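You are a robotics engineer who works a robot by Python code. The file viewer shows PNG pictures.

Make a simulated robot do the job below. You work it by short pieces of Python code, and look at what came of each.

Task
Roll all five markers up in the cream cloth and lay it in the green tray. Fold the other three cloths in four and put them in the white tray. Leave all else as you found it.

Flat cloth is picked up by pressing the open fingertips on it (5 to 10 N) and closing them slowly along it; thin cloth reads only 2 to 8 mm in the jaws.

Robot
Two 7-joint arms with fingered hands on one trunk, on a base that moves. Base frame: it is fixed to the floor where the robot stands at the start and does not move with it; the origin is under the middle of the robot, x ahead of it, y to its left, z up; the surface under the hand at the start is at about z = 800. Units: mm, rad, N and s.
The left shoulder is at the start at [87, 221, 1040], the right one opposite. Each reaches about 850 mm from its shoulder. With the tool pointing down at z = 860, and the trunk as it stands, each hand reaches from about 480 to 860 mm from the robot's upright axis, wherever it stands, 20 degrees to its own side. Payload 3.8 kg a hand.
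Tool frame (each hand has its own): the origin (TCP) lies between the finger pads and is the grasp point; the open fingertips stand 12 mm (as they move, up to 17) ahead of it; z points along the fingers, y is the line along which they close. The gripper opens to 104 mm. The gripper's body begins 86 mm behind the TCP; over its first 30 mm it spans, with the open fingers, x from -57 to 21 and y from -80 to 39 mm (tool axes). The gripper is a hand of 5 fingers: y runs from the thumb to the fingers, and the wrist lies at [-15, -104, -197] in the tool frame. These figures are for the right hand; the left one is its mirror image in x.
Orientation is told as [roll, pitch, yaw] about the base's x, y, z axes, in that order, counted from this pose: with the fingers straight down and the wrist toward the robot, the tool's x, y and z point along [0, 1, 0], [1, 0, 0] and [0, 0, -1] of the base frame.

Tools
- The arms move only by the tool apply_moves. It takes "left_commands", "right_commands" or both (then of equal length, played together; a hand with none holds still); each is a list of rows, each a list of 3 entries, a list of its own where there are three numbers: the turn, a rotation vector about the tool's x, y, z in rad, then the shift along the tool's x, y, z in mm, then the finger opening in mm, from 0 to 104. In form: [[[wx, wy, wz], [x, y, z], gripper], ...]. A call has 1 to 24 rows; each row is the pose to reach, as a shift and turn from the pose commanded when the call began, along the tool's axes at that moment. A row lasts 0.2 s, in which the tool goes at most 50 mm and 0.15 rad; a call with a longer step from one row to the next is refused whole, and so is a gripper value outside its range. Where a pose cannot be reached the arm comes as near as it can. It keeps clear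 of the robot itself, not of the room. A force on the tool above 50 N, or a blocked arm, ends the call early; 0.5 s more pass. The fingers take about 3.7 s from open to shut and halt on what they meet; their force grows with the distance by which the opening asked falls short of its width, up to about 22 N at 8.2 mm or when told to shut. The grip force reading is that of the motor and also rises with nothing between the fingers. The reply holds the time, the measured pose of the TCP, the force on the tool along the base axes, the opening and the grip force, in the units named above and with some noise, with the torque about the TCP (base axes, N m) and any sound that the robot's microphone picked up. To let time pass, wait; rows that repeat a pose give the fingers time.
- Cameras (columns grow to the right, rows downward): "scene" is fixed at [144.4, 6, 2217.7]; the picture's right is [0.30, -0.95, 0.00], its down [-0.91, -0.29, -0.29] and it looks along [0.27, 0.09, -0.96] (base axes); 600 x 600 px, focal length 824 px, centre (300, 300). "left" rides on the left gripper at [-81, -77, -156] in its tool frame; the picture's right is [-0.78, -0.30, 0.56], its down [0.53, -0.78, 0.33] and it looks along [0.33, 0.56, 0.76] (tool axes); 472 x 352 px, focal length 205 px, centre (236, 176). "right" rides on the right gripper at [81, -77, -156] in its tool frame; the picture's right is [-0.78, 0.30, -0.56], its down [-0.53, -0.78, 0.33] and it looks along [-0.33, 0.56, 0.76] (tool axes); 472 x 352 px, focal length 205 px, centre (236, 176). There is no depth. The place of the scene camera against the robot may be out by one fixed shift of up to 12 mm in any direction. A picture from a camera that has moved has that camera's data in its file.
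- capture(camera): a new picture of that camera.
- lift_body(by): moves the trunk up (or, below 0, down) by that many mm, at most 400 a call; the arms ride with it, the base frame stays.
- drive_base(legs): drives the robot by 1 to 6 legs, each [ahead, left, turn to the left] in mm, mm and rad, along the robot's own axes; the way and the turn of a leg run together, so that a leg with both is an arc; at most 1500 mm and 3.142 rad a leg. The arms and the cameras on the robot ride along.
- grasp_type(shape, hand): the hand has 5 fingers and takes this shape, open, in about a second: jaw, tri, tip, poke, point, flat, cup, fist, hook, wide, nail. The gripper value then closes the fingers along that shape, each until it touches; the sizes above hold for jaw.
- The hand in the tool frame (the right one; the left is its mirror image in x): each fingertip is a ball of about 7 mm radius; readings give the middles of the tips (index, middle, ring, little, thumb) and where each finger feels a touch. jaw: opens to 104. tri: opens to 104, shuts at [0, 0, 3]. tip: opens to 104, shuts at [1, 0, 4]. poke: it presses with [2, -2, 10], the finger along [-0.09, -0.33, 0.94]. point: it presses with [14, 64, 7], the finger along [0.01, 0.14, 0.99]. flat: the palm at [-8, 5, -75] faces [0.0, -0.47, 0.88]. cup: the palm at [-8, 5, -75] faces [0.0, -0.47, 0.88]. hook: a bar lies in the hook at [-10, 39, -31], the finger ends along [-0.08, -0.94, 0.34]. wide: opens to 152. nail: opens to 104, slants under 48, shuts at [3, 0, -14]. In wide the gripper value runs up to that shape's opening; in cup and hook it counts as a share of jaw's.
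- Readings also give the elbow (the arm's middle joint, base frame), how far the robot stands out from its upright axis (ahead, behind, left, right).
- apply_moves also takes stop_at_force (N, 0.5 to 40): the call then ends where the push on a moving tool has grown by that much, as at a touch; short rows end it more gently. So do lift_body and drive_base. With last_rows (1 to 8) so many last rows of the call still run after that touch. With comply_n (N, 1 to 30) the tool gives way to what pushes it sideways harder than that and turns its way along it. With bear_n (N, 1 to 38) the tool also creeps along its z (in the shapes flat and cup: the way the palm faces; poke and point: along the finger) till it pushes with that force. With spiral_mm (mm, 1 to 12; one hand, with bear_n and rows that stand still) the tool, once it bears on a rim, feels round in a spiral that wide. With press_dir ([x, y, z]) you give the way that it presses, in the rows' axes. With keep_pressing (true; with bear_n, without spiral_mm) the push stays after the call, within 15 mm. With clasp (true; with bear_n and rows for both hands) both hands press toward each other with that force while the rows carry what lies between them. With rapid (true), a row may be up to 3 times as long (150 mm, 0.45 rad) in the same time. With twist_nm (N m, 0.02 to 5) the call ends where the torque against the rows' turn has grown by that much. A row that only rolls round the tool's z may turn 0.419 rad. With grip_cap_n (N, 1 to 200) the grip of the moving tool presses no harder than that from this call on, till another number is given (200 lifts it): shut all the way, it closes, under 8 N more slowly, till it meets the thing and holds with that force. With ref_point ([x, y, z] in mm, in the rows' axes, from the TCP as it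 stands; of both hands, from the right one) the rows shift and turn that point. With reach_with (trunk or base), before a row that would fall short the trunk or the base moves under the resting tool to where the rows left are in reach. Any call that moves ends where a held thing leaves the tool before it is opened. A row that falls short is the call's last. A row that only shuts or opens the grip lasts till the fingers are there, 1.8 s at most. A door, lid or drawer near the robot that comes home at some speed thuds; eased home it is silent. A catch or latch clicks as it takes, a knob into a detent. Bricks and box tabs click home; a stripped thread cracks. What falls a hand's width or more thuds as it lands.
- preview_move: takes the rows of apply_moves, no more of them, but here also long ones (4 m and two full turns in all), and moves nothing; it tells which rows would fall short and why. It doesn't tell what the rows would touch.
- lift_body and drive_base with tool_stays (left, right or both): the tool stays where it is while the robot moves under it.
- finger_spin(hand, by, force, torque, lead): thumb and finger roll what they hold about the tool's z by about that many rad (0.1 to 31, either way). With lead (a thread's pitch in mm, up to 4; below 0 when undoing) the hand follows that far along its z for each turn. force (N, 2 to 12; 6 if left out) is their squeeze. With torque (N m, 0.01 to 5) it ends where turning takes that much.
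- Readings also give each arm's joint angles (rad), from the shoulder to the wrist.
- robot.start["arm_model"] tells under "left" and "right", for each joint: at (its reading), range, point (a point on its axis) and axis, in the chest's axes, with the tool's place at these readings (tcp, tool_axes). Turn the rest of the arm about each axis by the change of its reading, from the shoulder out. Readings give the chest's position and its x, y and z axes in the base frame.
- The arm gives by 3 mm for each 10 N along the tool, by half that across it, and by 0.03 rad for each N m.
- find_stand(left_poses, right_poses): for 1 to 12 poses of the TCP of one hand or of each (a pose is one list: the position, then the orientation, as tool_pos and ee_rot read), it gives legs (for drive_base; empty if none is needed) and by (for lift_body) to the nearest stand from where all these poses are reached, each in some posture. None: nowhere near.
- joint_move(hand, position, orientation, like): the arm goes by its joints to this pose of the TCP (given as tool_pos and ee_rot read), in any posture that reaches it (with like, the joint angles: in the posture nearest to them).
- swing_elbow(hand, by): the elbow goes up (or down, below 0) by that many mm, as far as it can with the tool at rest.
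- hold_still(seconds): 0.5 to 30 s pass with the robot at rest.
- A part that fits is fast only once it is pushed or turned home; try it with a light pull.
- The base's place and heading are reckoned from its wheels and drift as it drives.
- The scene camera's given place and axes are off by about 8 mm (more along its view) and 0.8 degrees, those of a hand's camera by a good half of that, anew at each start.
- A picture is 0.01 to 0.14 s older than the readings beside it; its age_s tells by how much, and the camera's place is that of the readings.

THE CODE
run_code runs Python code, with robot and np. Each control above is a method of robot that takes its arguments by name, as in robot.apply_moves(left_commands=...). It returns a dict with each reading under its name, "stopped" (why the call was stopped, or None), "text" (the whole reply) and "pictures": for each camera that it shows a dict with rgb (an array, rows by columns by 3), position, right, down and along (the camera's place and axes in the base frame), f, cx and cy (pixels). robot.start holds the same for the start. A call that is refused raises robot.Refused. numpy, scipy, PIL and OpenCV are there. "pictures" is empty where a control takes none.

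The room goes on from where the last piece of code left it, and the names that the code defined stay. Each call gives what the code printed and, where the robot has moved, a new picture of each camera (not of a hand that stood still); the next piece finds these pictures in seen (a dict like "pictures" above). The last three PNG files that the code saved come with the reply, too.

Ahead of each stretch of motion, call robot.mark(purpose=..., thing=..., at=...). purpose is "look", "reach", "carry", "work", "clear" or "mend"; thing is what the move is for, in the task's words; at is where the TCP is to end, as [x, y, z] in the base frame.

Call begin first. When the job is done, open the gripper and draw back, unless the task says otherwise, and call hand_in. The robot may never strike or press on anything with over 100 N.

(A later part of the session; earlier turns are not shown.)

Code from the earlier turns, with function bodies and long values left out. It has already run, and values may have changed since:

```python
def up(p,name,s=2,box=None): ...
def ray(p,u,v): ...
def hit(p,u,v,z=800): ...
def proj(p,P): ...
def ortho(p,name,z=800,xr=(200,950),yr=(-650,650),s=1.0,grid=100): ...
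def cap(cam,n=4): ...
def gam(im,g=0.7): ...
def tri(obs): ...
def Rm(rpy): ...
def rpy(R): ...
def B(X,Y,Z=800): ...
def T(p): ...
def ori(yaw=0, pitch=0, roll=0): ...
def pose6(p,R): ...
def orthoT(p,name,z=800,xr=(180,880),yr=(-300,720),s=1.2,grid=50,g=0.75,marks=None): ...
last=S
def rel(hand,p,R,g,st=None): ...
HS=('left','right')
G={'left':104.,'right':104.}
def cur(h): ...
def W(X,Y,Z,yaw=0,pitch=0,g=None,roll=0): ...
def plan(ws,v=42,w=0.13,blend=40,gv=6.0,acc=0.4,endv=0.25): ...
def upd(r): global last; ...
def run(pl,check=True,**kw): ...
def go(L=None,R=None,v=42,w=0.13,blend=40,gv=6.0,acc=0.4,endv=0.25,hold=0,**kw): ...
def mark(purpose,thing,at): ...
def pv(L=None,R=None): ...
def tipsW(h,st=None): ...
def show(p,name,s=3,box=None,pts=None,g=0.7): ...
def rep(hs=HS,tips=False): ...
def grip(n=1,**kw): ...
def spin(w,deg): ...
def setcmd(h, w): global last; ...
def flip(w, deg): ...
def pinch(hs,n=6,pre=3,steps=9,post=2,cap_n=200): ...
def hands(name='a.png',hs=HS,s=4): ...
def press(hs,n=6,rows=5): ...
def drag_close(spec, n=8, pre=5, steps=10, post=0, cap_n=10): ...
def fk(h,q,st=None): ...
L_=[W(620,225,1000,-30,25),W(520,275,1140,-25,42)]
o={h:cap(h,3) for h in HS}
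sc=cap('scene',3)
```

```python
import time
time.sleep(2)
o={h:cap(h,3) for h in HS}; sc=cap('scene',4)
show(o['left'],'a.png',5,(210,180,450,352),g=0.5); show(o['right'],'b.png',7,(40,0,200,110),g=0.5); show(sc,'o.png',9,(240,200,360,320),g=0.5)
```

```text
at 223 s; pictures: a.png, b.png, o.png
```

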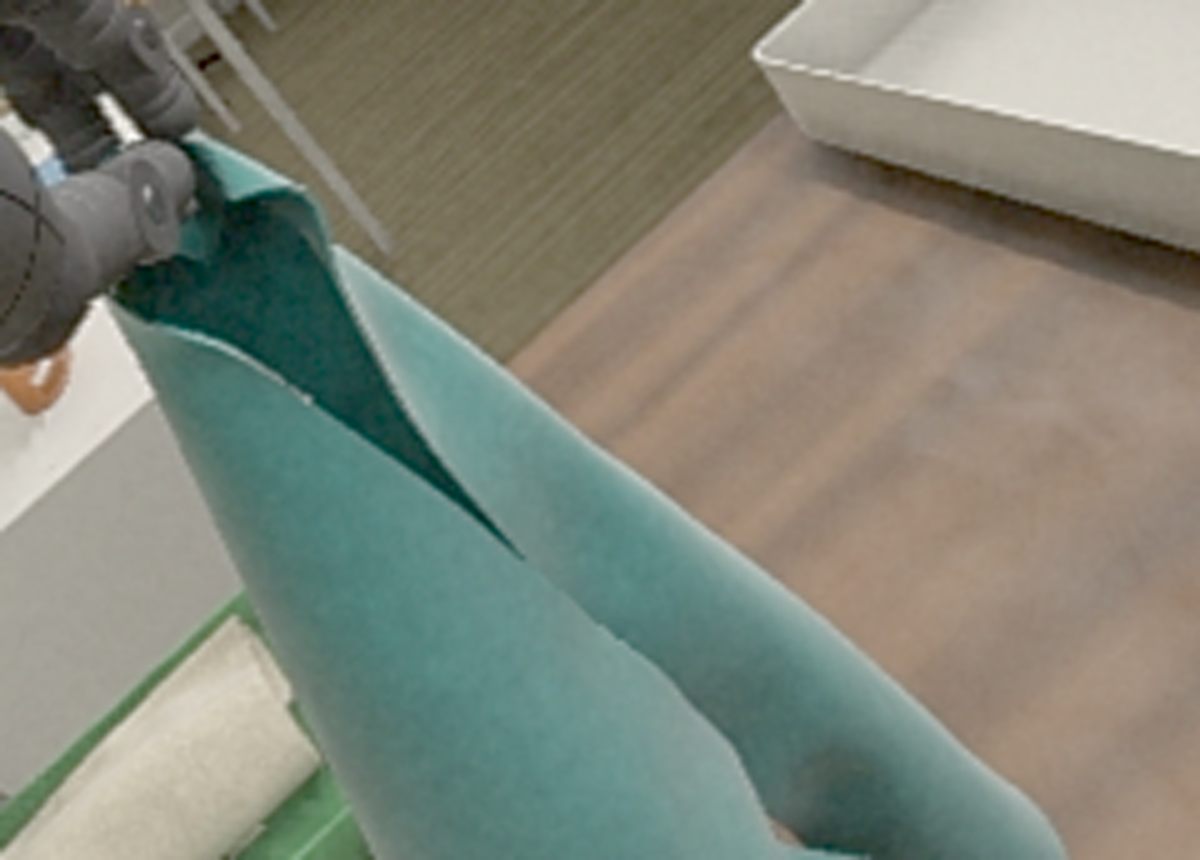

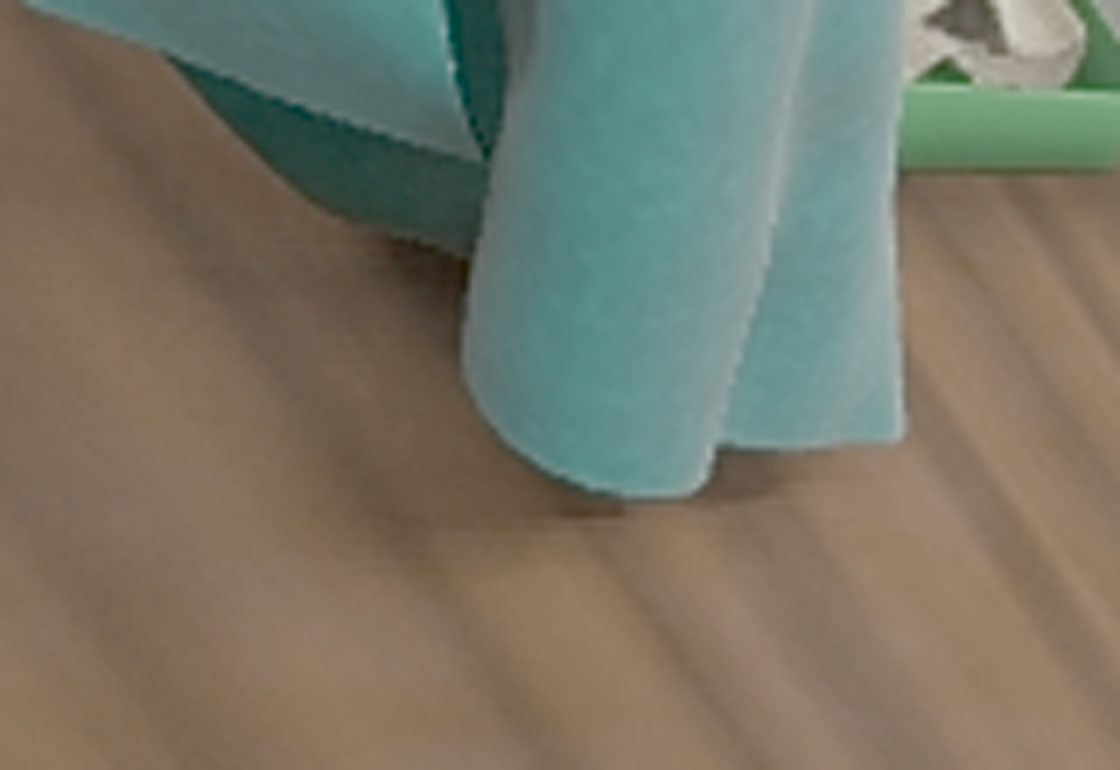

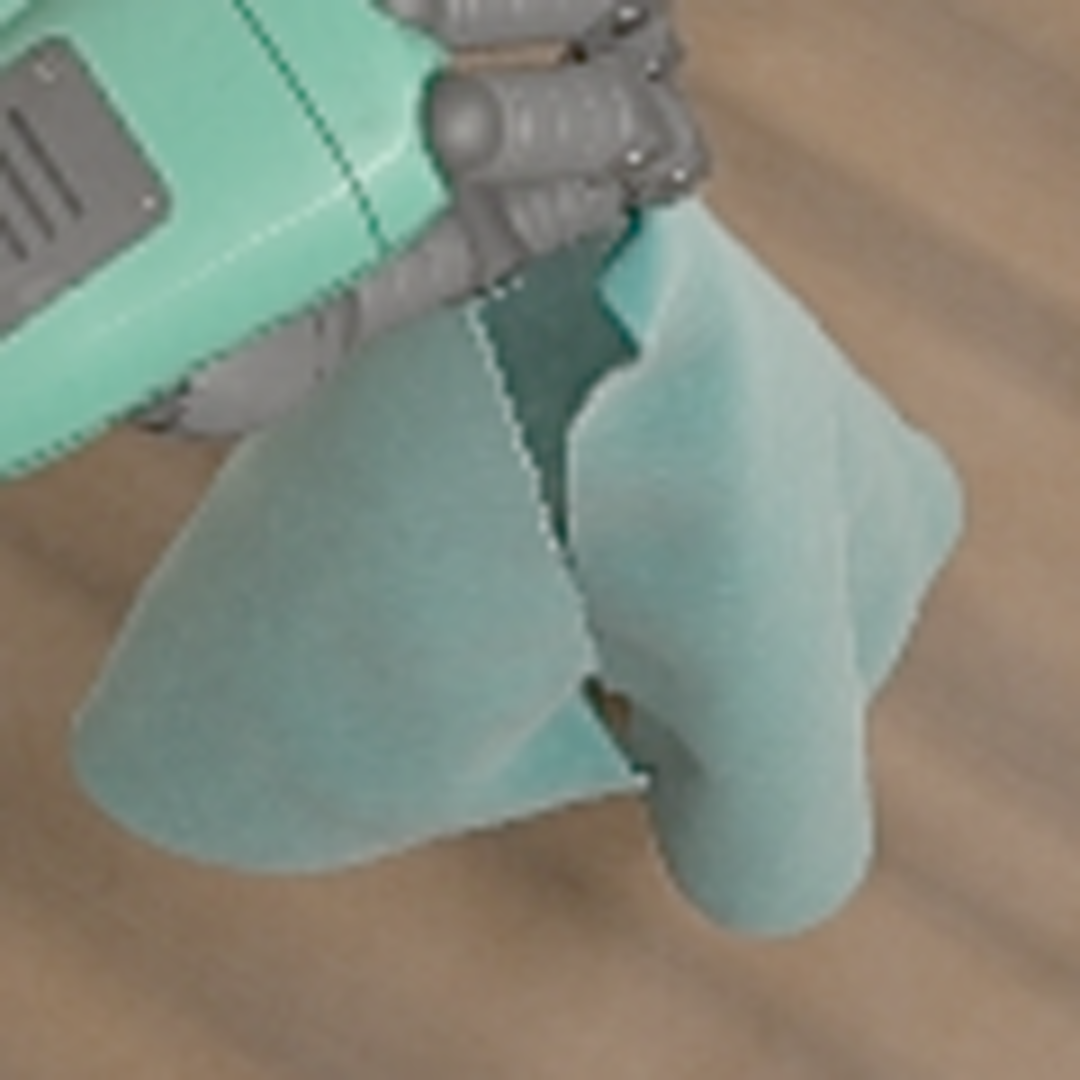

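```python
pr=o['right']; pl1=o['left']
def S9(u,v): return (sc,240+u/9,200+v/9)
def R7(u,v): return (pr,40+u/7,v/7)
def L5(u,v): return (pl1,210+u/5,180+v/5)
for k,ob in {'D':[S9(648,782),R7(488,163),L5(872,856)],'D sr':[S9(648,782),R7(488,163)],'D sl':[S9(648,782),L5(872,856)],'kink':[S9(583,685),L5(772,822)],'kink2':[S9(598,665),L5(735,750)],
 'lobe':[S9(800,930),R7(610,495)],'lobe2':[S9(962,505),R7(903,438)],'top':[S9(640,352),L5(305,190)]}.items():
    X,e=tri(ob); print(k,T(X),e)
print(T(pr['position']),T(pl1['position']))
```

```text
D [508.6 246.2 898.7] [array([ 1.7, -2.4]), array([ 1.7, -3. ]), array([8. , 7.9])]
D sr [505.6 246.5 894.9] [array([ 0.6, -0.4]), array([-1.2, -0.3])]
D sl [498.3 245.5 927.5] [array([-0.9, -2.5]), array([5. , 0.7])]
kink [497.9 258.8 956.9] [array([-0.6, -1.2]), array([2.5, 0. ])]
kink2 [496.5 255.2 978.2] [array([-0.8, -1.4]), array([ 2.9, -0.1])]
lobe [507.  210.6 860.5] [array([ 1.6, -0.9]), array([-2.7, -0.5])]
lobe2 [604.5 233.2 833.3] [array([ 0.8, -0.2]), array([-0.9, -0.3])]
top [ 501.2  252.1 1124.5] [array([-1.1, -1.1]), array([ 2.5, -1. ])]
[ 355.7   31.4 1100.9] [ 341.5  269.8 1205.5]
at 223 s; pictures: none, as the robot has not moved
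```

```python
mark('work','teal cloth',B(520,275,1140))
upd(robot.lift_body(by=200,tool_stays='both'))
rep(HS); print(last['left_joint angles'],last['right_joint angles'],last['chest position'],last['chest axes'],last['trunk travel left (down, up)'])
for pit in (10,0,-10,-20,-30):
    print(pit); pv([W(500,275,1135,-25,pit)])
```

```text
left T [ 520.8  275.  1139.4] roll,pitch,yaw [  0.1  41.7 -25.1] w 4.5 gf 11.9 F [-0.3 -0.1  0.2] elb [  69.1  372.2 1027.1]
right T [460.2  -9.7 944.3] roll,pitch,yaw [ 0.3 -0.2 25.1] w 58.8 gf 0.0 F [ 0.2 -0.1  0.4] elb [ 306.1 -384.6 1205. ]
[0.471, 0.44, -0.091, 1.923, 1.061, -0.963, -0.372] [1.346, 0.99, -1.649, 2.159, 0.675, -1.107, 1.211] [-16.6, -0.1, 1258.2] [[0.999, -0.0001, -0.0446], [0.0001, 1.0, 0.0], [0.0446, 0.0, 0.999]] [-332.0, 125.0]
10
every row is in reach
0
every row is in reach
-10
every row is in reach
-20
every row is in reach
-30
every row is in reach
at 227 s; pictures: scene
```

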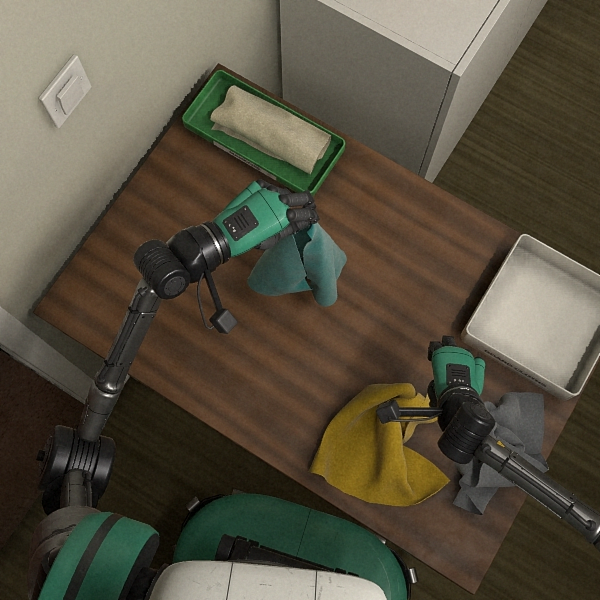

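```python
L_=[W(510,277,1150,-25,10),W(500,280,1160,-25,-20)]
R_=[W(455,40,960,15,0,55,30),W(450,90,950,5,0,50,62)]
pv(L_,R_)
mark('reach','teal cloth',B(480,245,930))
go(L=L_,R=R_,v=20,w=0.09)
time.sleep(3)
rep(HS); print(last['left_joint angles'],last['right_joint angles'])
```

```text
every row is in reach
left T [ 499.3  280.3 1160.3] roll,pitch,yaw [ -0.2 -19.7 -25.4] w 4.5 gf 12.1 F [-0.3 -0.1  0.2] elb [ 208.6  376.3 1204.1]
right T [450.   90.  950.6] roll,pitch,yaw [61.8  0.1  4.9] w 50.1 gf 0.1 F [-1.4 -1.8  0.9] elb [ 238.8 -396.7 1104.1]
[1.328, 0.379, -0.675, 1.283, 1.028, -1.89, -0.089] [0.592, 0.955, -1.15, 2.018, -0.01, -0.363, 2.234]
at 231 s; pictures: scene, right, left
```

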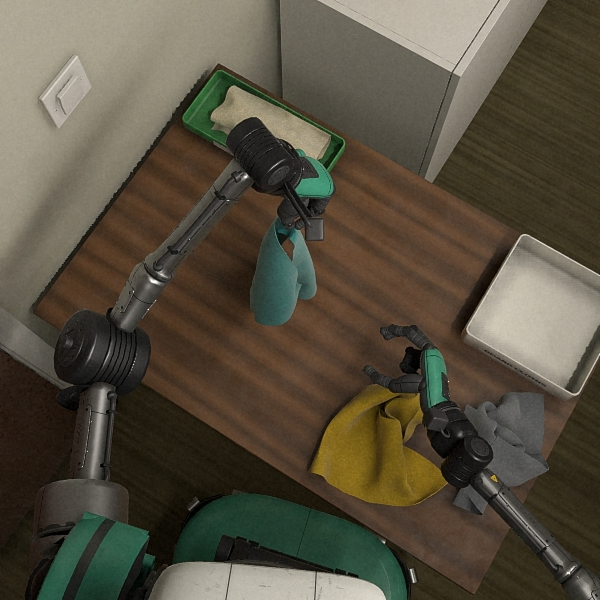

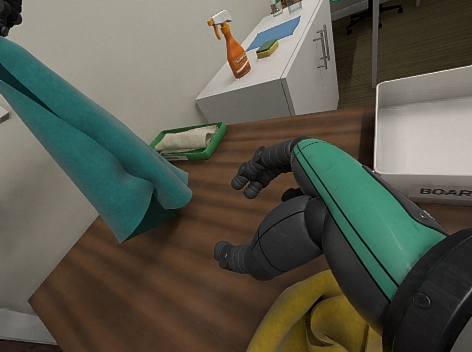

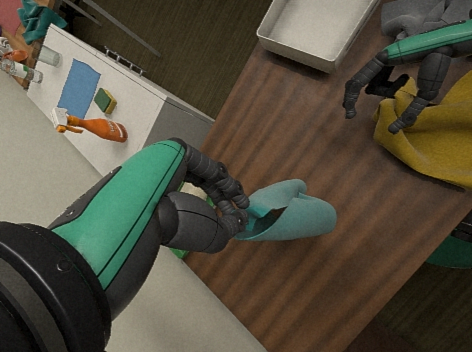

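```python
o={h:cap(h,3) for h in HS}; sc=cap('scene',4)
show(o['left'],'a.png',2.5,g=0.5); show(o['right'],'b.png',2.5,g=0.5); show(sc,'o.png',7,(220,190,370,340),g=0.5)
```

```text
at 231 s; pictures: a.png, b.png, o.png
```

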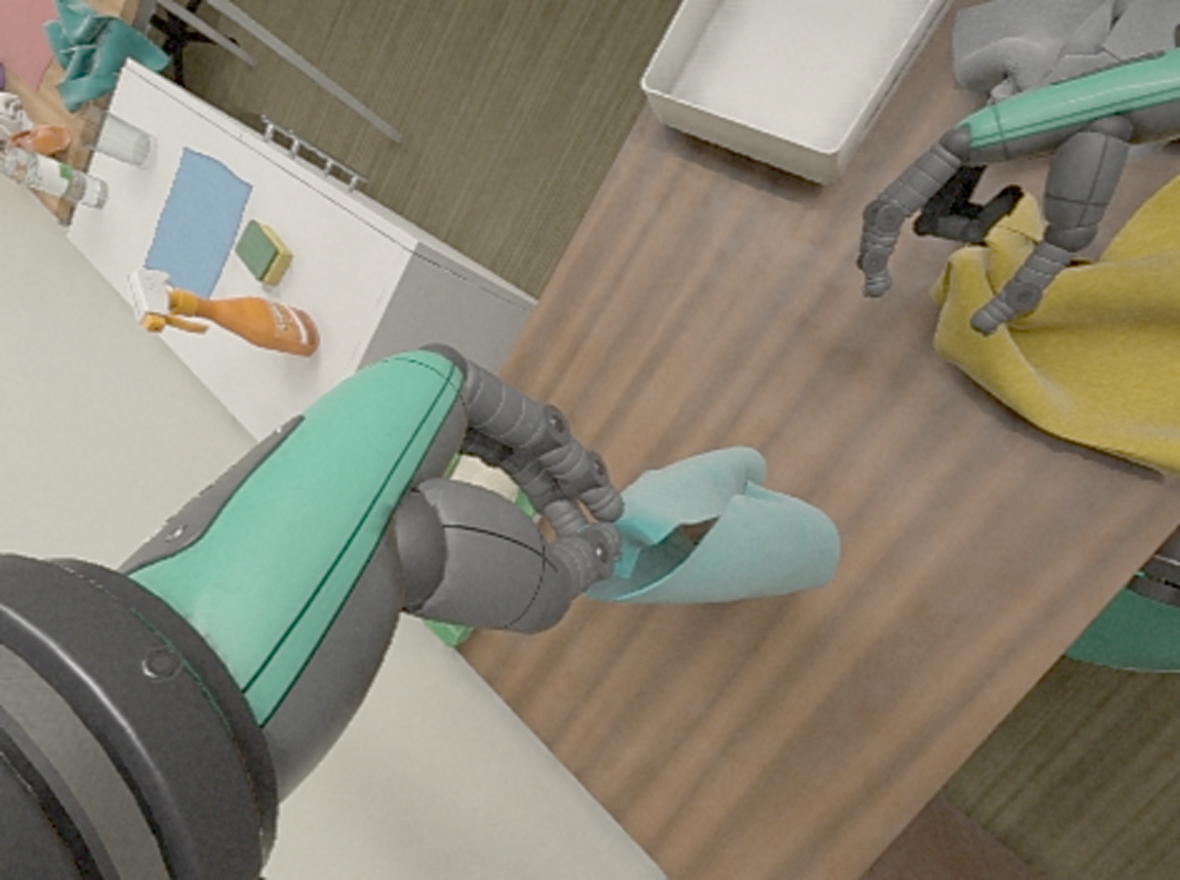

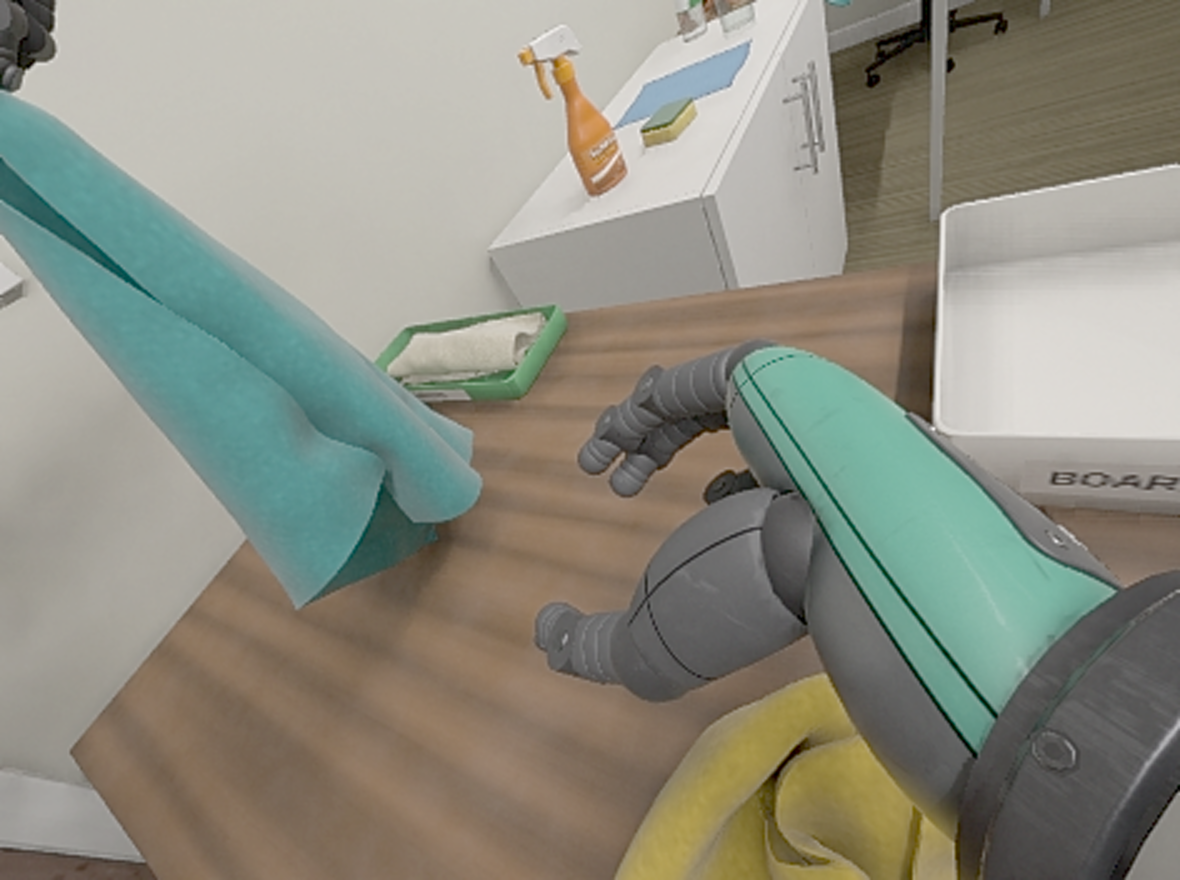

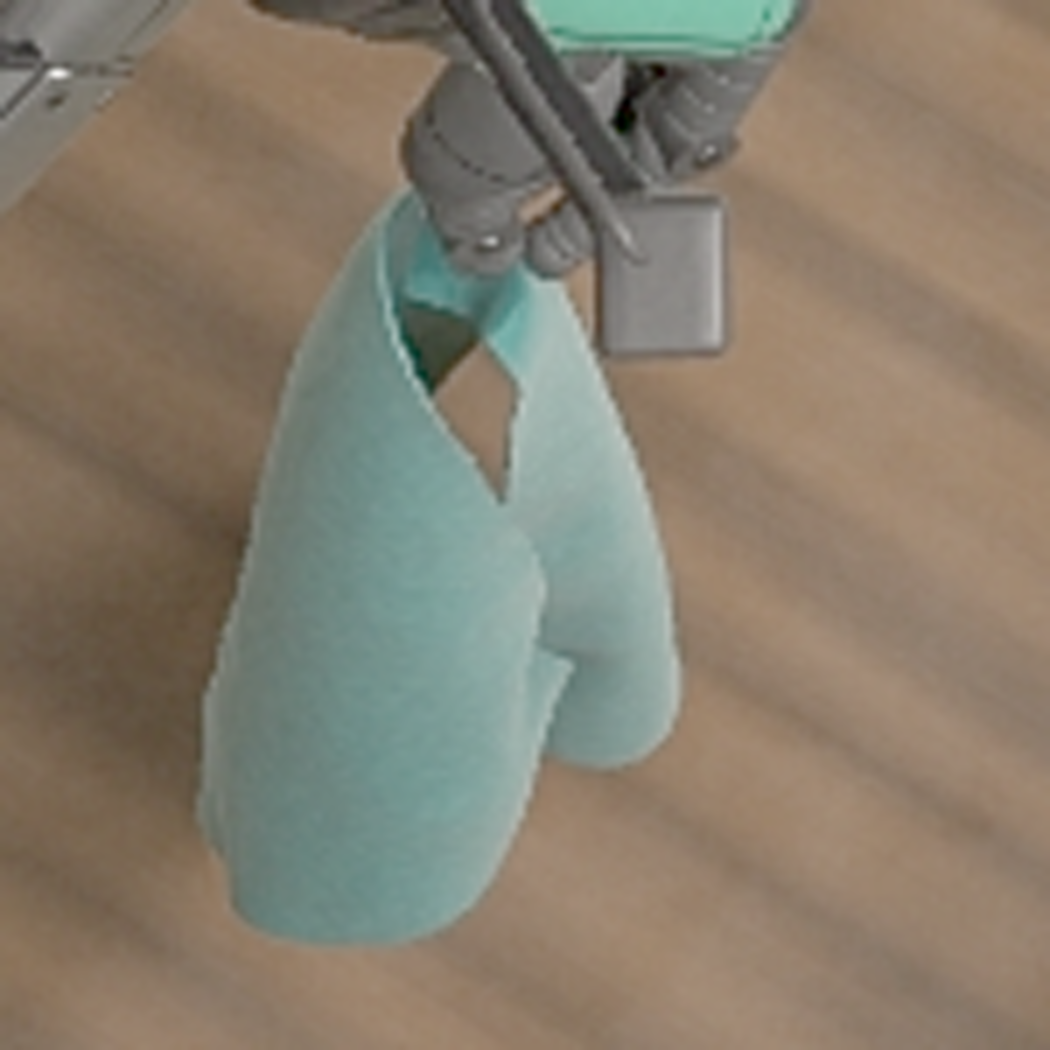

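```python
pr=o['right']; pl1=o['left']
def S7(u,v): return (sc,220+u/7,190+v/7)
def R2(u,v): return (pr,u/2.5,v/2.5)
def L2(u,v): return (pl1,u/2.5,v/2.5)
for k,ob in {'D':[S7(572,660),R2(383,460),L2(748,484)],'D sr':[S7(572,660),R2(383,460)],'kink':[S7(540,650),R2(318,433)],'bulge':[S7(545,580),R2(290,395)],'cross':[S7(505,510),R2(200,330)],
 'nearlobe':[S7(350,945),R2(299,608),L2(838,560)],'Blobe':[S7(660,745),R2(478,500),L2(760,458)]}.items():
    X,e=tri(ob); print(k,T(X),e)
show(pr,'b.png',9,(100,140,210,255),g=0.45)
show(pl1,'a.png',9,(235,165,345,255),g=0.6)
```

```text
D [484.6 255.9 941.8] [array([-0.4,  1. ]), array([ 1.4, -2. ]), array([0.5, 1.1])]
D sr [483.9 256.8 941.6] [array([-1.1,  1.1]), array([ 0.9, -1.5])]
kink [471.4 257.4 981.4] [array([-1. ,  1.1]), array([ 0.9, -1.5])]
bulge [ 479.3  261.4 1003.5] [array([-1.3,  1.3]), array([ 1.3, -1.9])]
cross [ 476.3  268.6 1049.4] [array([-0.9,  0.8]), array([ 0.9, -1.2])]
nearlobe [402.  266.7 924.3] [array([-1.3,  1.4]), array([ 4.4, -5.9]), array([3.2, 2. ])]
Blobe [496.5 237.1 878.8] [array([0.1, 0.1]), array([-0., -0.]), array([-0.1,  0.1])]
at 231 s; pictures: b.png, a.png
```

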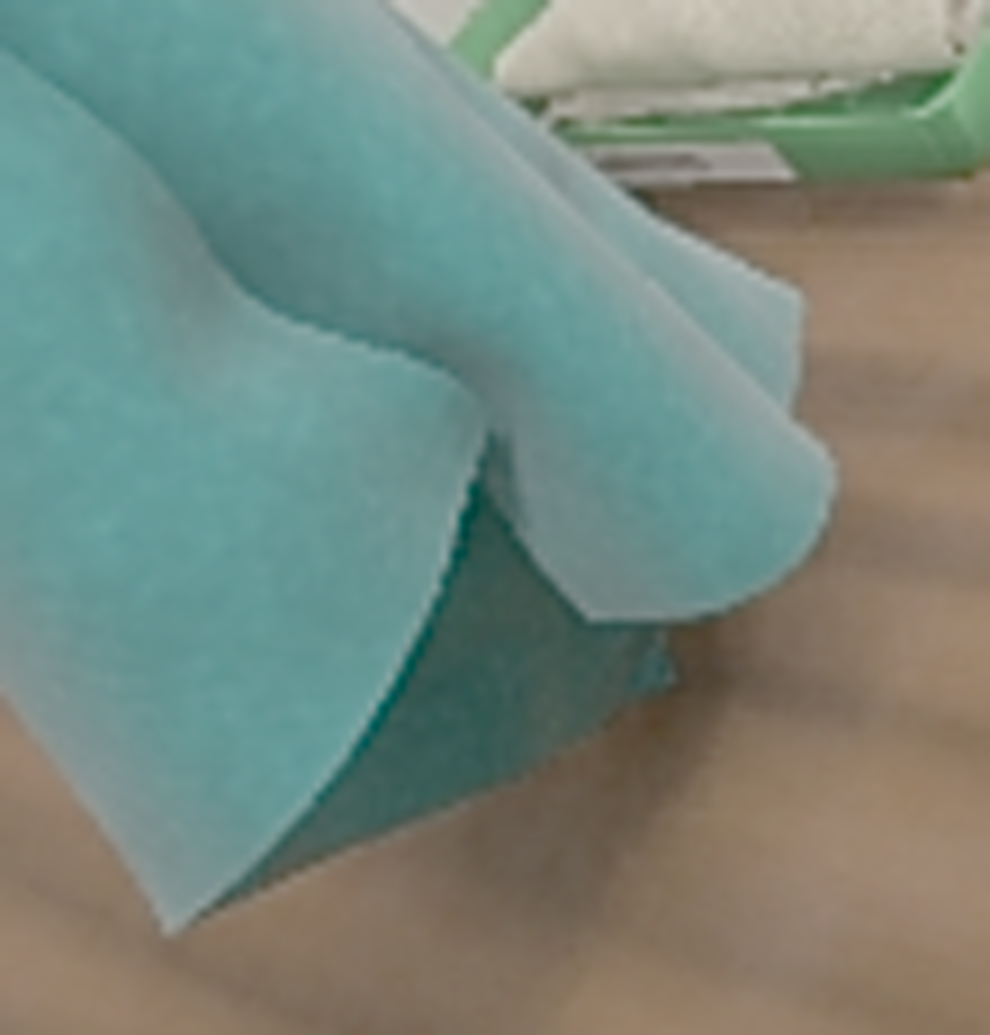

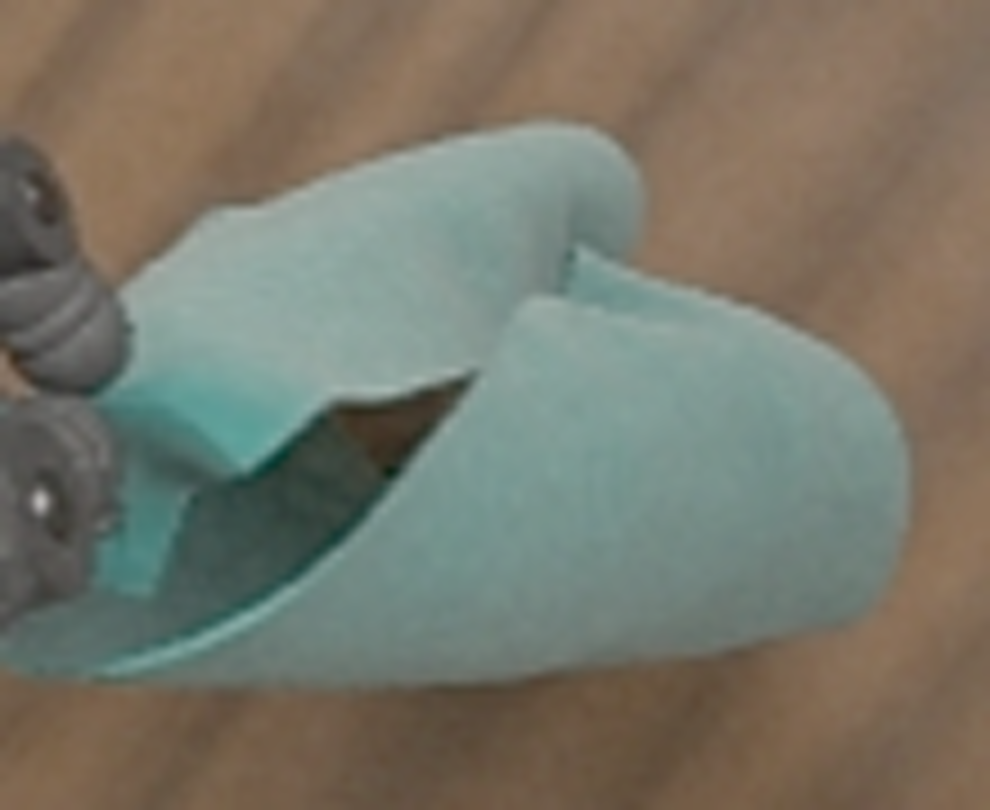

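```python
L_=[W(500,280,1160,-55,-20)]
R_=[W(478,180,917,22,0,46,78)]
pv(L_,R_+[W(455,240,917,22,0,46,78),W(455,245,955,22,0,46,78)])
go(L=L_,R=R_,v=14,w=0.06)
time.sleep(3)
rep(HS,True); print(last['left_joint angles'],last['right_joint angles'])
```

```text
Traceback (most recent call last):
  File "code69", line 4, in <module>
    pv(L_,R_+[W(455,240,917,22,0,46,78),W(455,245,955,22,0,46,78)])
    ~~^^^^^^^^^^^^^^^^^^^^^^^^^^^^^^^^^^^^^^^^^^^^^^^^^^^^^^^^^^^^^
  File "code5", line 84, in pv
    t=robot.preview_move(**cmd)['text']; print('\n'.join(l for l in t.split('\n') if 'fingertips at' not in l))
      ~~~~~~~~~~~~~~~~~~^^^^^^^
Refused: give rows for one hand, or as many for the one as for the other
at 231 s; pictures: none, as the robot has not moved
```

```python
def look3(sbox=(220,190,370,340),rbox=(60,40,320,300),lbox=(200,100,400,300)):
    global o,sc,pr,pl1
    o={h:cap(h,3) for h in HS}; sc=cap('scene',4); pr=o['right']; pl1=o['left']
    tp=tipsW('right')[[0,1,4]]
    show(pl1,'a.png',5,lbox,tp,g=0.5); show(pr,'b.png',4,rbox,tp,g=0.5); show(sc,'o.png',7,sbox,tp,g=0.5)
    global SS,RR,LL
    SS=lambda u,v:(sc,sbox[0]+u/7,sbox[1]+v/7); RR=lambda u,v:(pr,rbox[0]+u/4,rbox[1]+v/4); LL=lambda u,v:(pl1,lbox[0]+u/5,lbox[1]+v/5)
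    print('right tips',[T(t) for t in tp])
look3()
```

```text
right tips [array([481.1, 101. , 956.1]), array([481.4,  91.6, 940.8]), array([416.3,  89.3, 948.9])]
at 231 s; pictures: a.png, b.png, o.png
```

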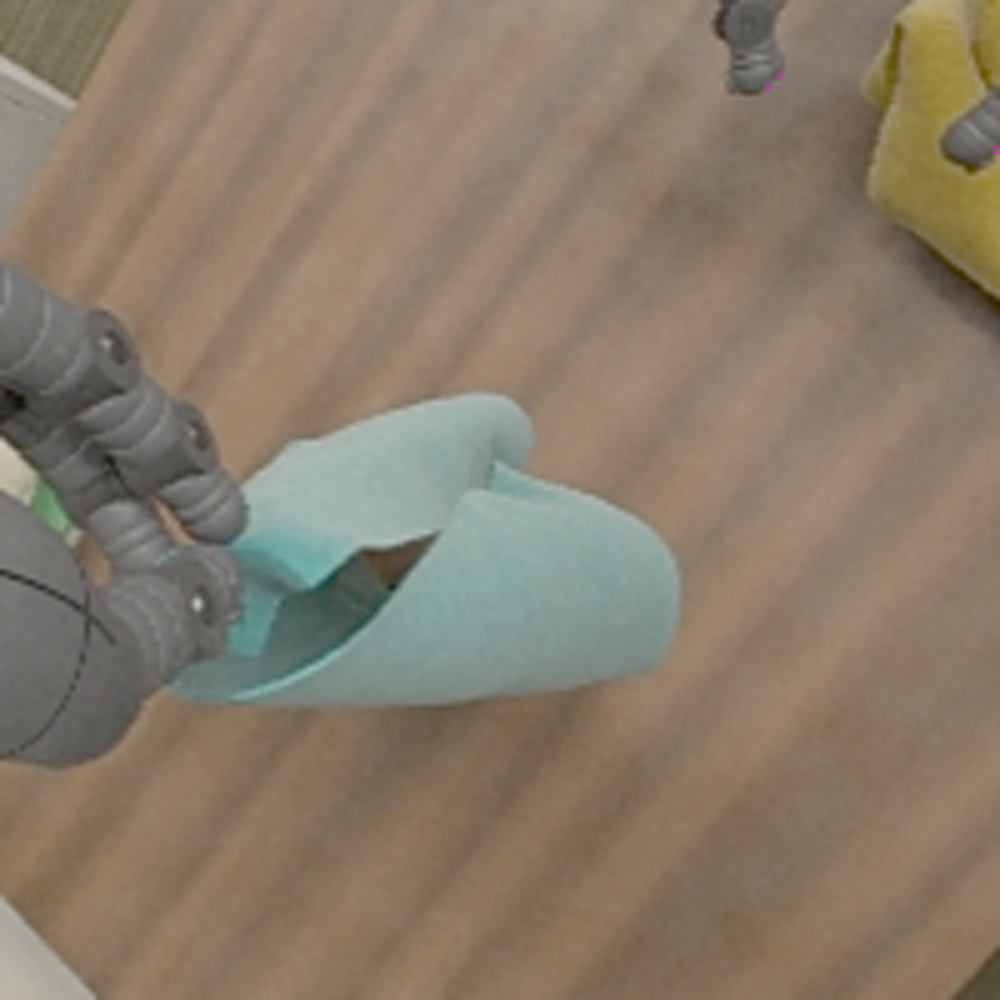

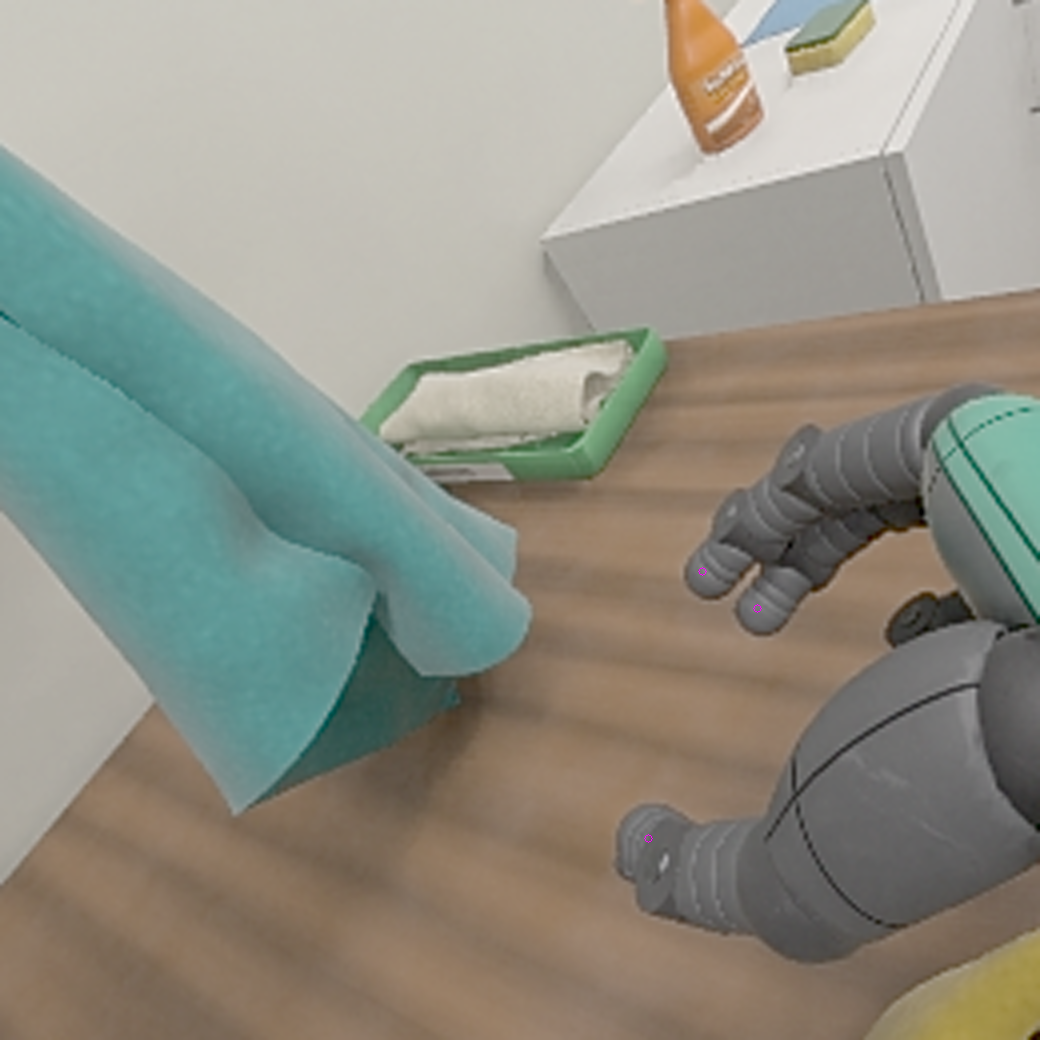

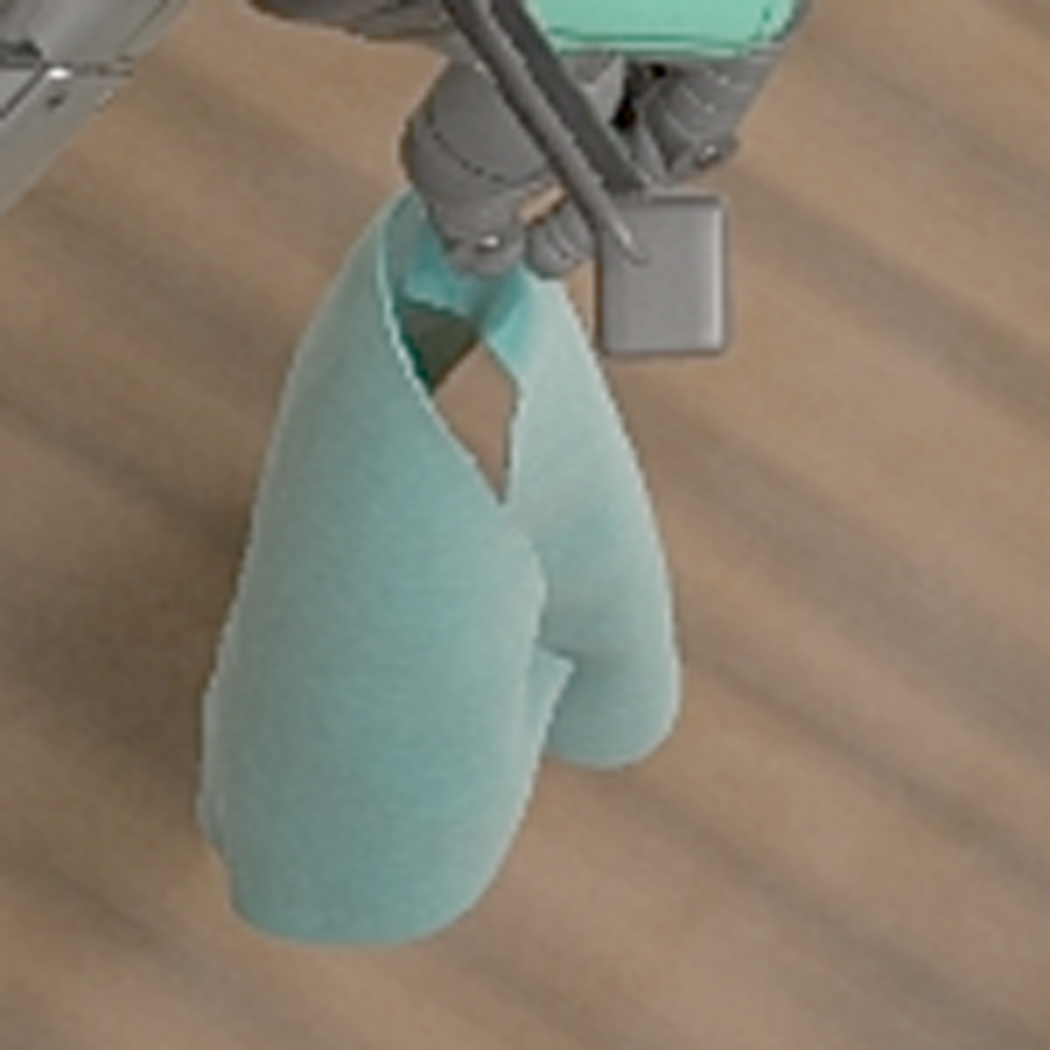

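```python
rep(('left','right'),True)
```

```text
left T [ 499.3  280.3 1160.3] roll,pitch,yaw [ -0.2 -19.7 -25.4] w 4.5 gf 12.1 F [-0.3 -0.1  0.2] elb [ 208.6  376.3 1204.1]
  tips [[-7.7, 9.5, 3.6], [8.2, 6.7, 2.6], [25.4, -3.8, -66.2], [36.9, -5.8, -71.1], [-1.9, -4.1, 0.9]] []
right T [450.   90.  950.6] roll,pitch,yaw [61.8  0.1  4.9] w 50.1 gf 0.1 F [-1.4 -1.8  0.9] elb [ 238.8 -396.7 1104.1]
  tips [[8.7, 31.9, 4.7], [-9.2, 31.4, 3.6], [-24.8, -6.3, -55.2], [-37.5, -7.3, -60.9], [-0.5, -33.6, 2.7]] []
at 231 s; pictures: none, as the robot has not moved
```

```python
sc=cap('scene',4); pr=cap('right',3); pl1=cap('left',3)
show(sc,'o.png',2,None,None,g=0.6); show(pr,'b.png',2.5,None,tipsW('right')[[0,1,4]],g=0.55); show(pl1,'a.png',2.5,None,None,g=0.55)
```

```text
at 231 s; pictures: o.png, b.png, a.png
```

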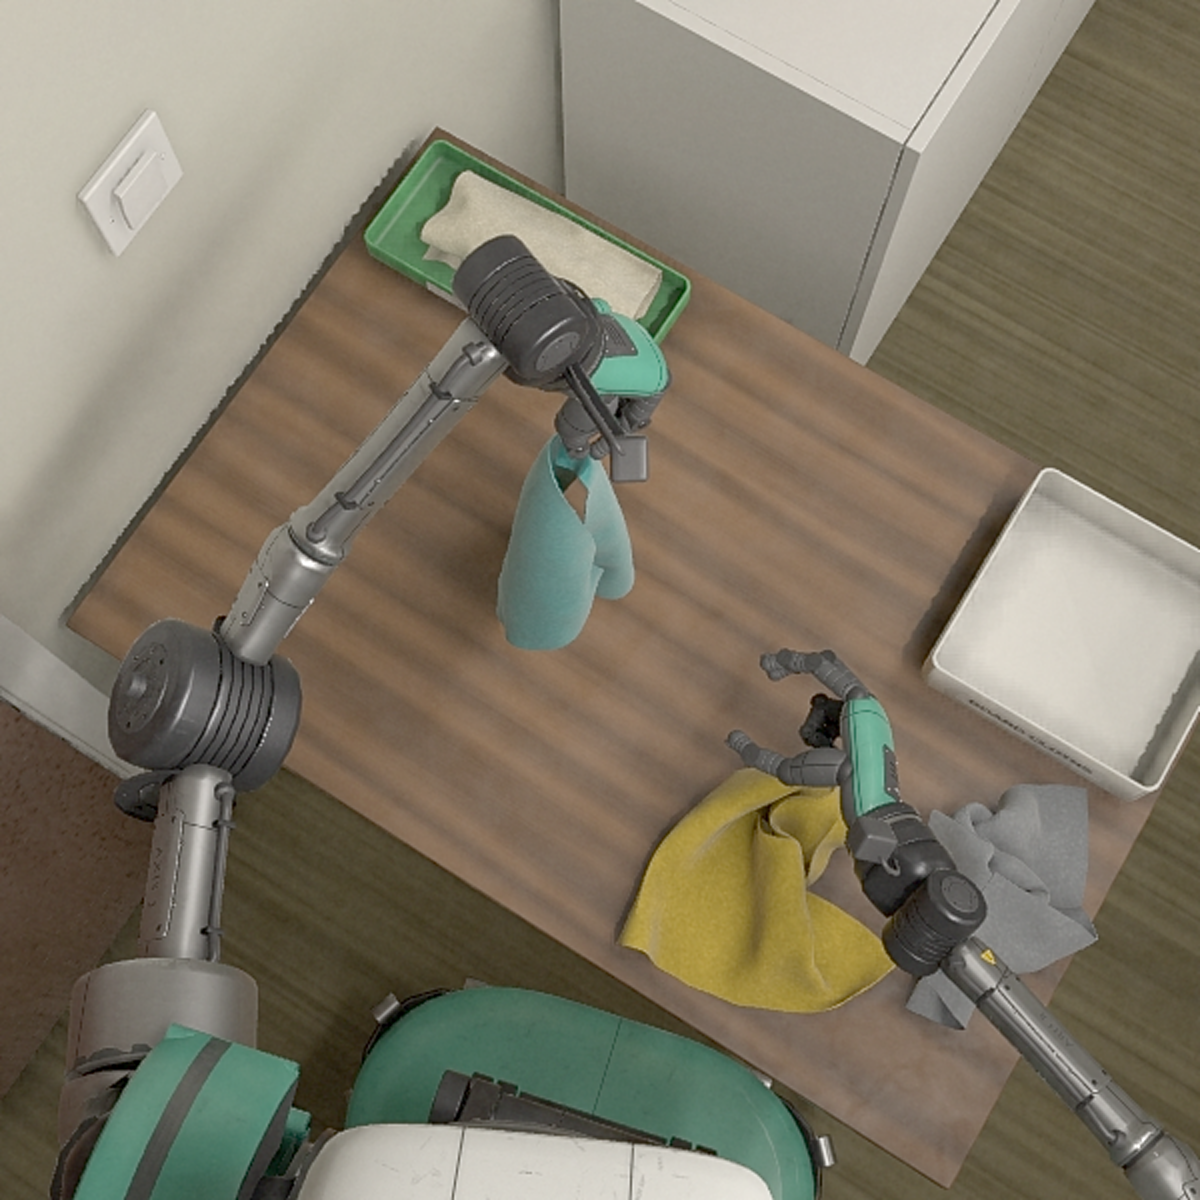

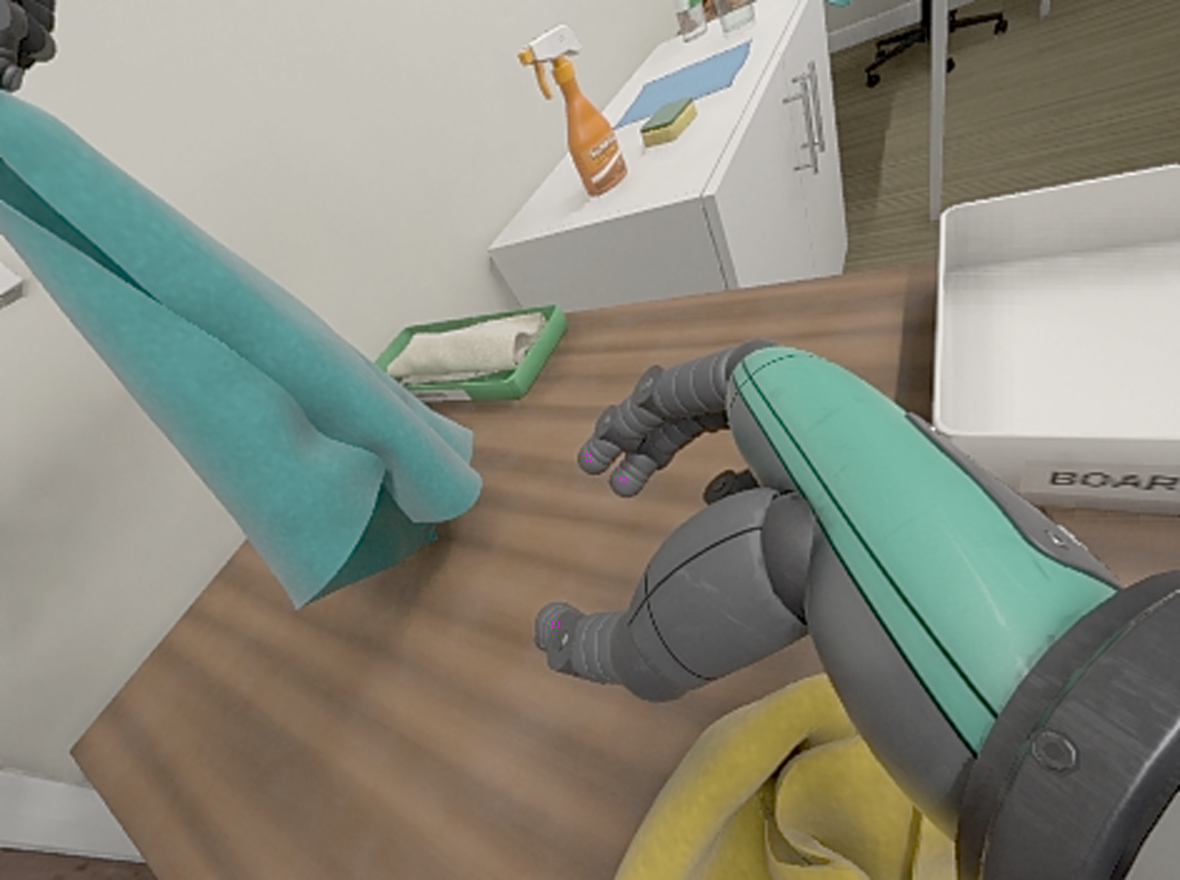

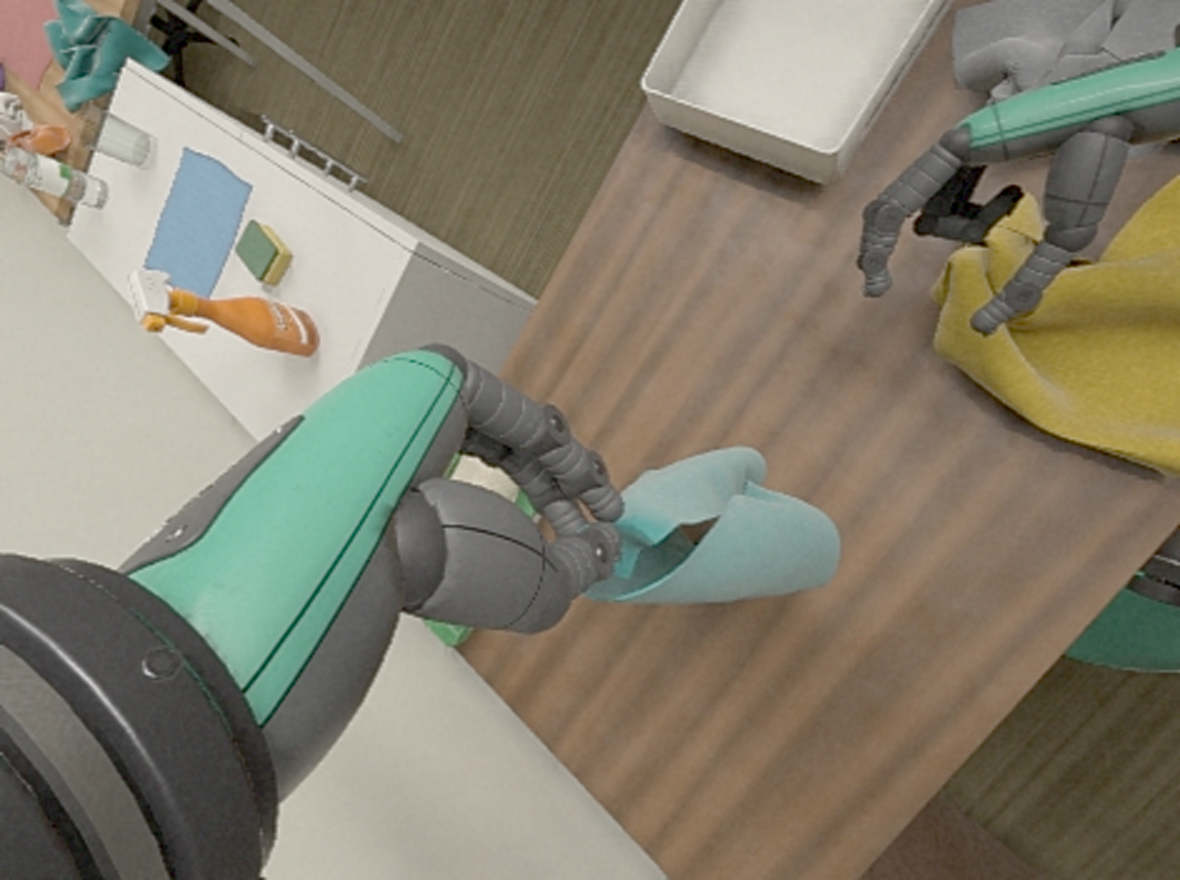

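```python
L=[W(500,280,1160,-55,-20)]; R=[W(478,180,917,22,0,78,46)]
pv(L,R)
mark('reach','teal cloth',B(478,180,917))
go(L=L,R=R,v=25,w=0.07)
rep()
```

```text
every row is in reach
left T [ 500.5  279.9 1159.9] roll,pitch,yaw [  0.  -20.2 -54.8] w 4.5 gf 11.9 F [-0.2 -0.1  0.2] elb [ 211.6  376.  1224.9]
right T [478.2 178.9 917.2] roll,pitch,yaw [45.9  0.3 22.2] w 77.7 gf 0.0 F [-1.5 -1.8  0.2] elb [ 344.6 -290.1 1172.9]
at 234 s; pictures: scene, right, left
```

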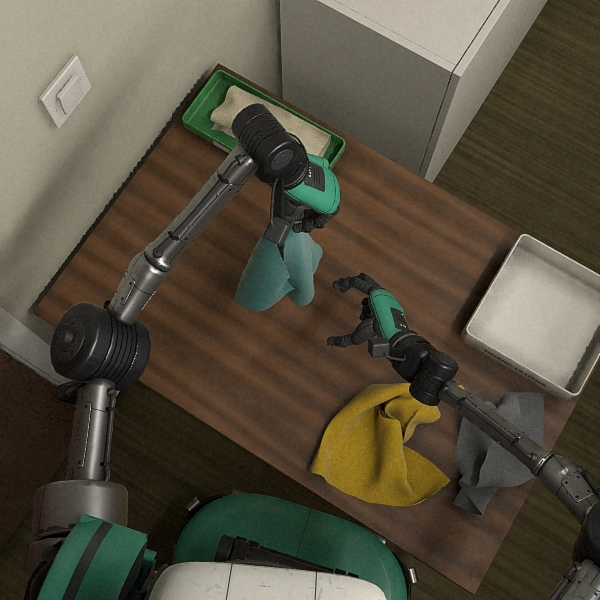

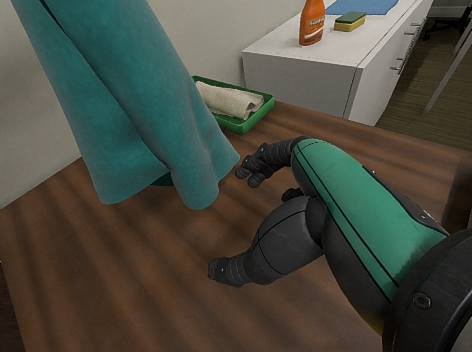

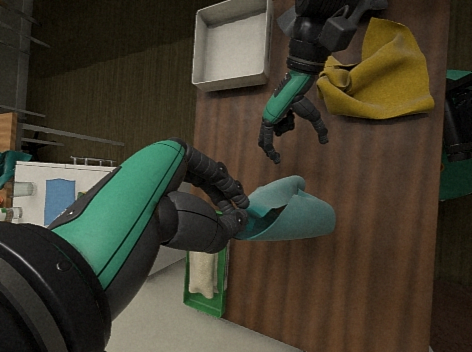

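```python
look3(sbox=(220,200,370,340),rbox=(40,40,300,300),lbox=(200,100,400,300))
```

```text
right tips [array([517.1, 205.1, 921.5]), array([521.8, 193.8, 909.4]), array([433.5, 162.7, 914.3])]
at 234 s; pictures: a.png, b.png, o.png
```

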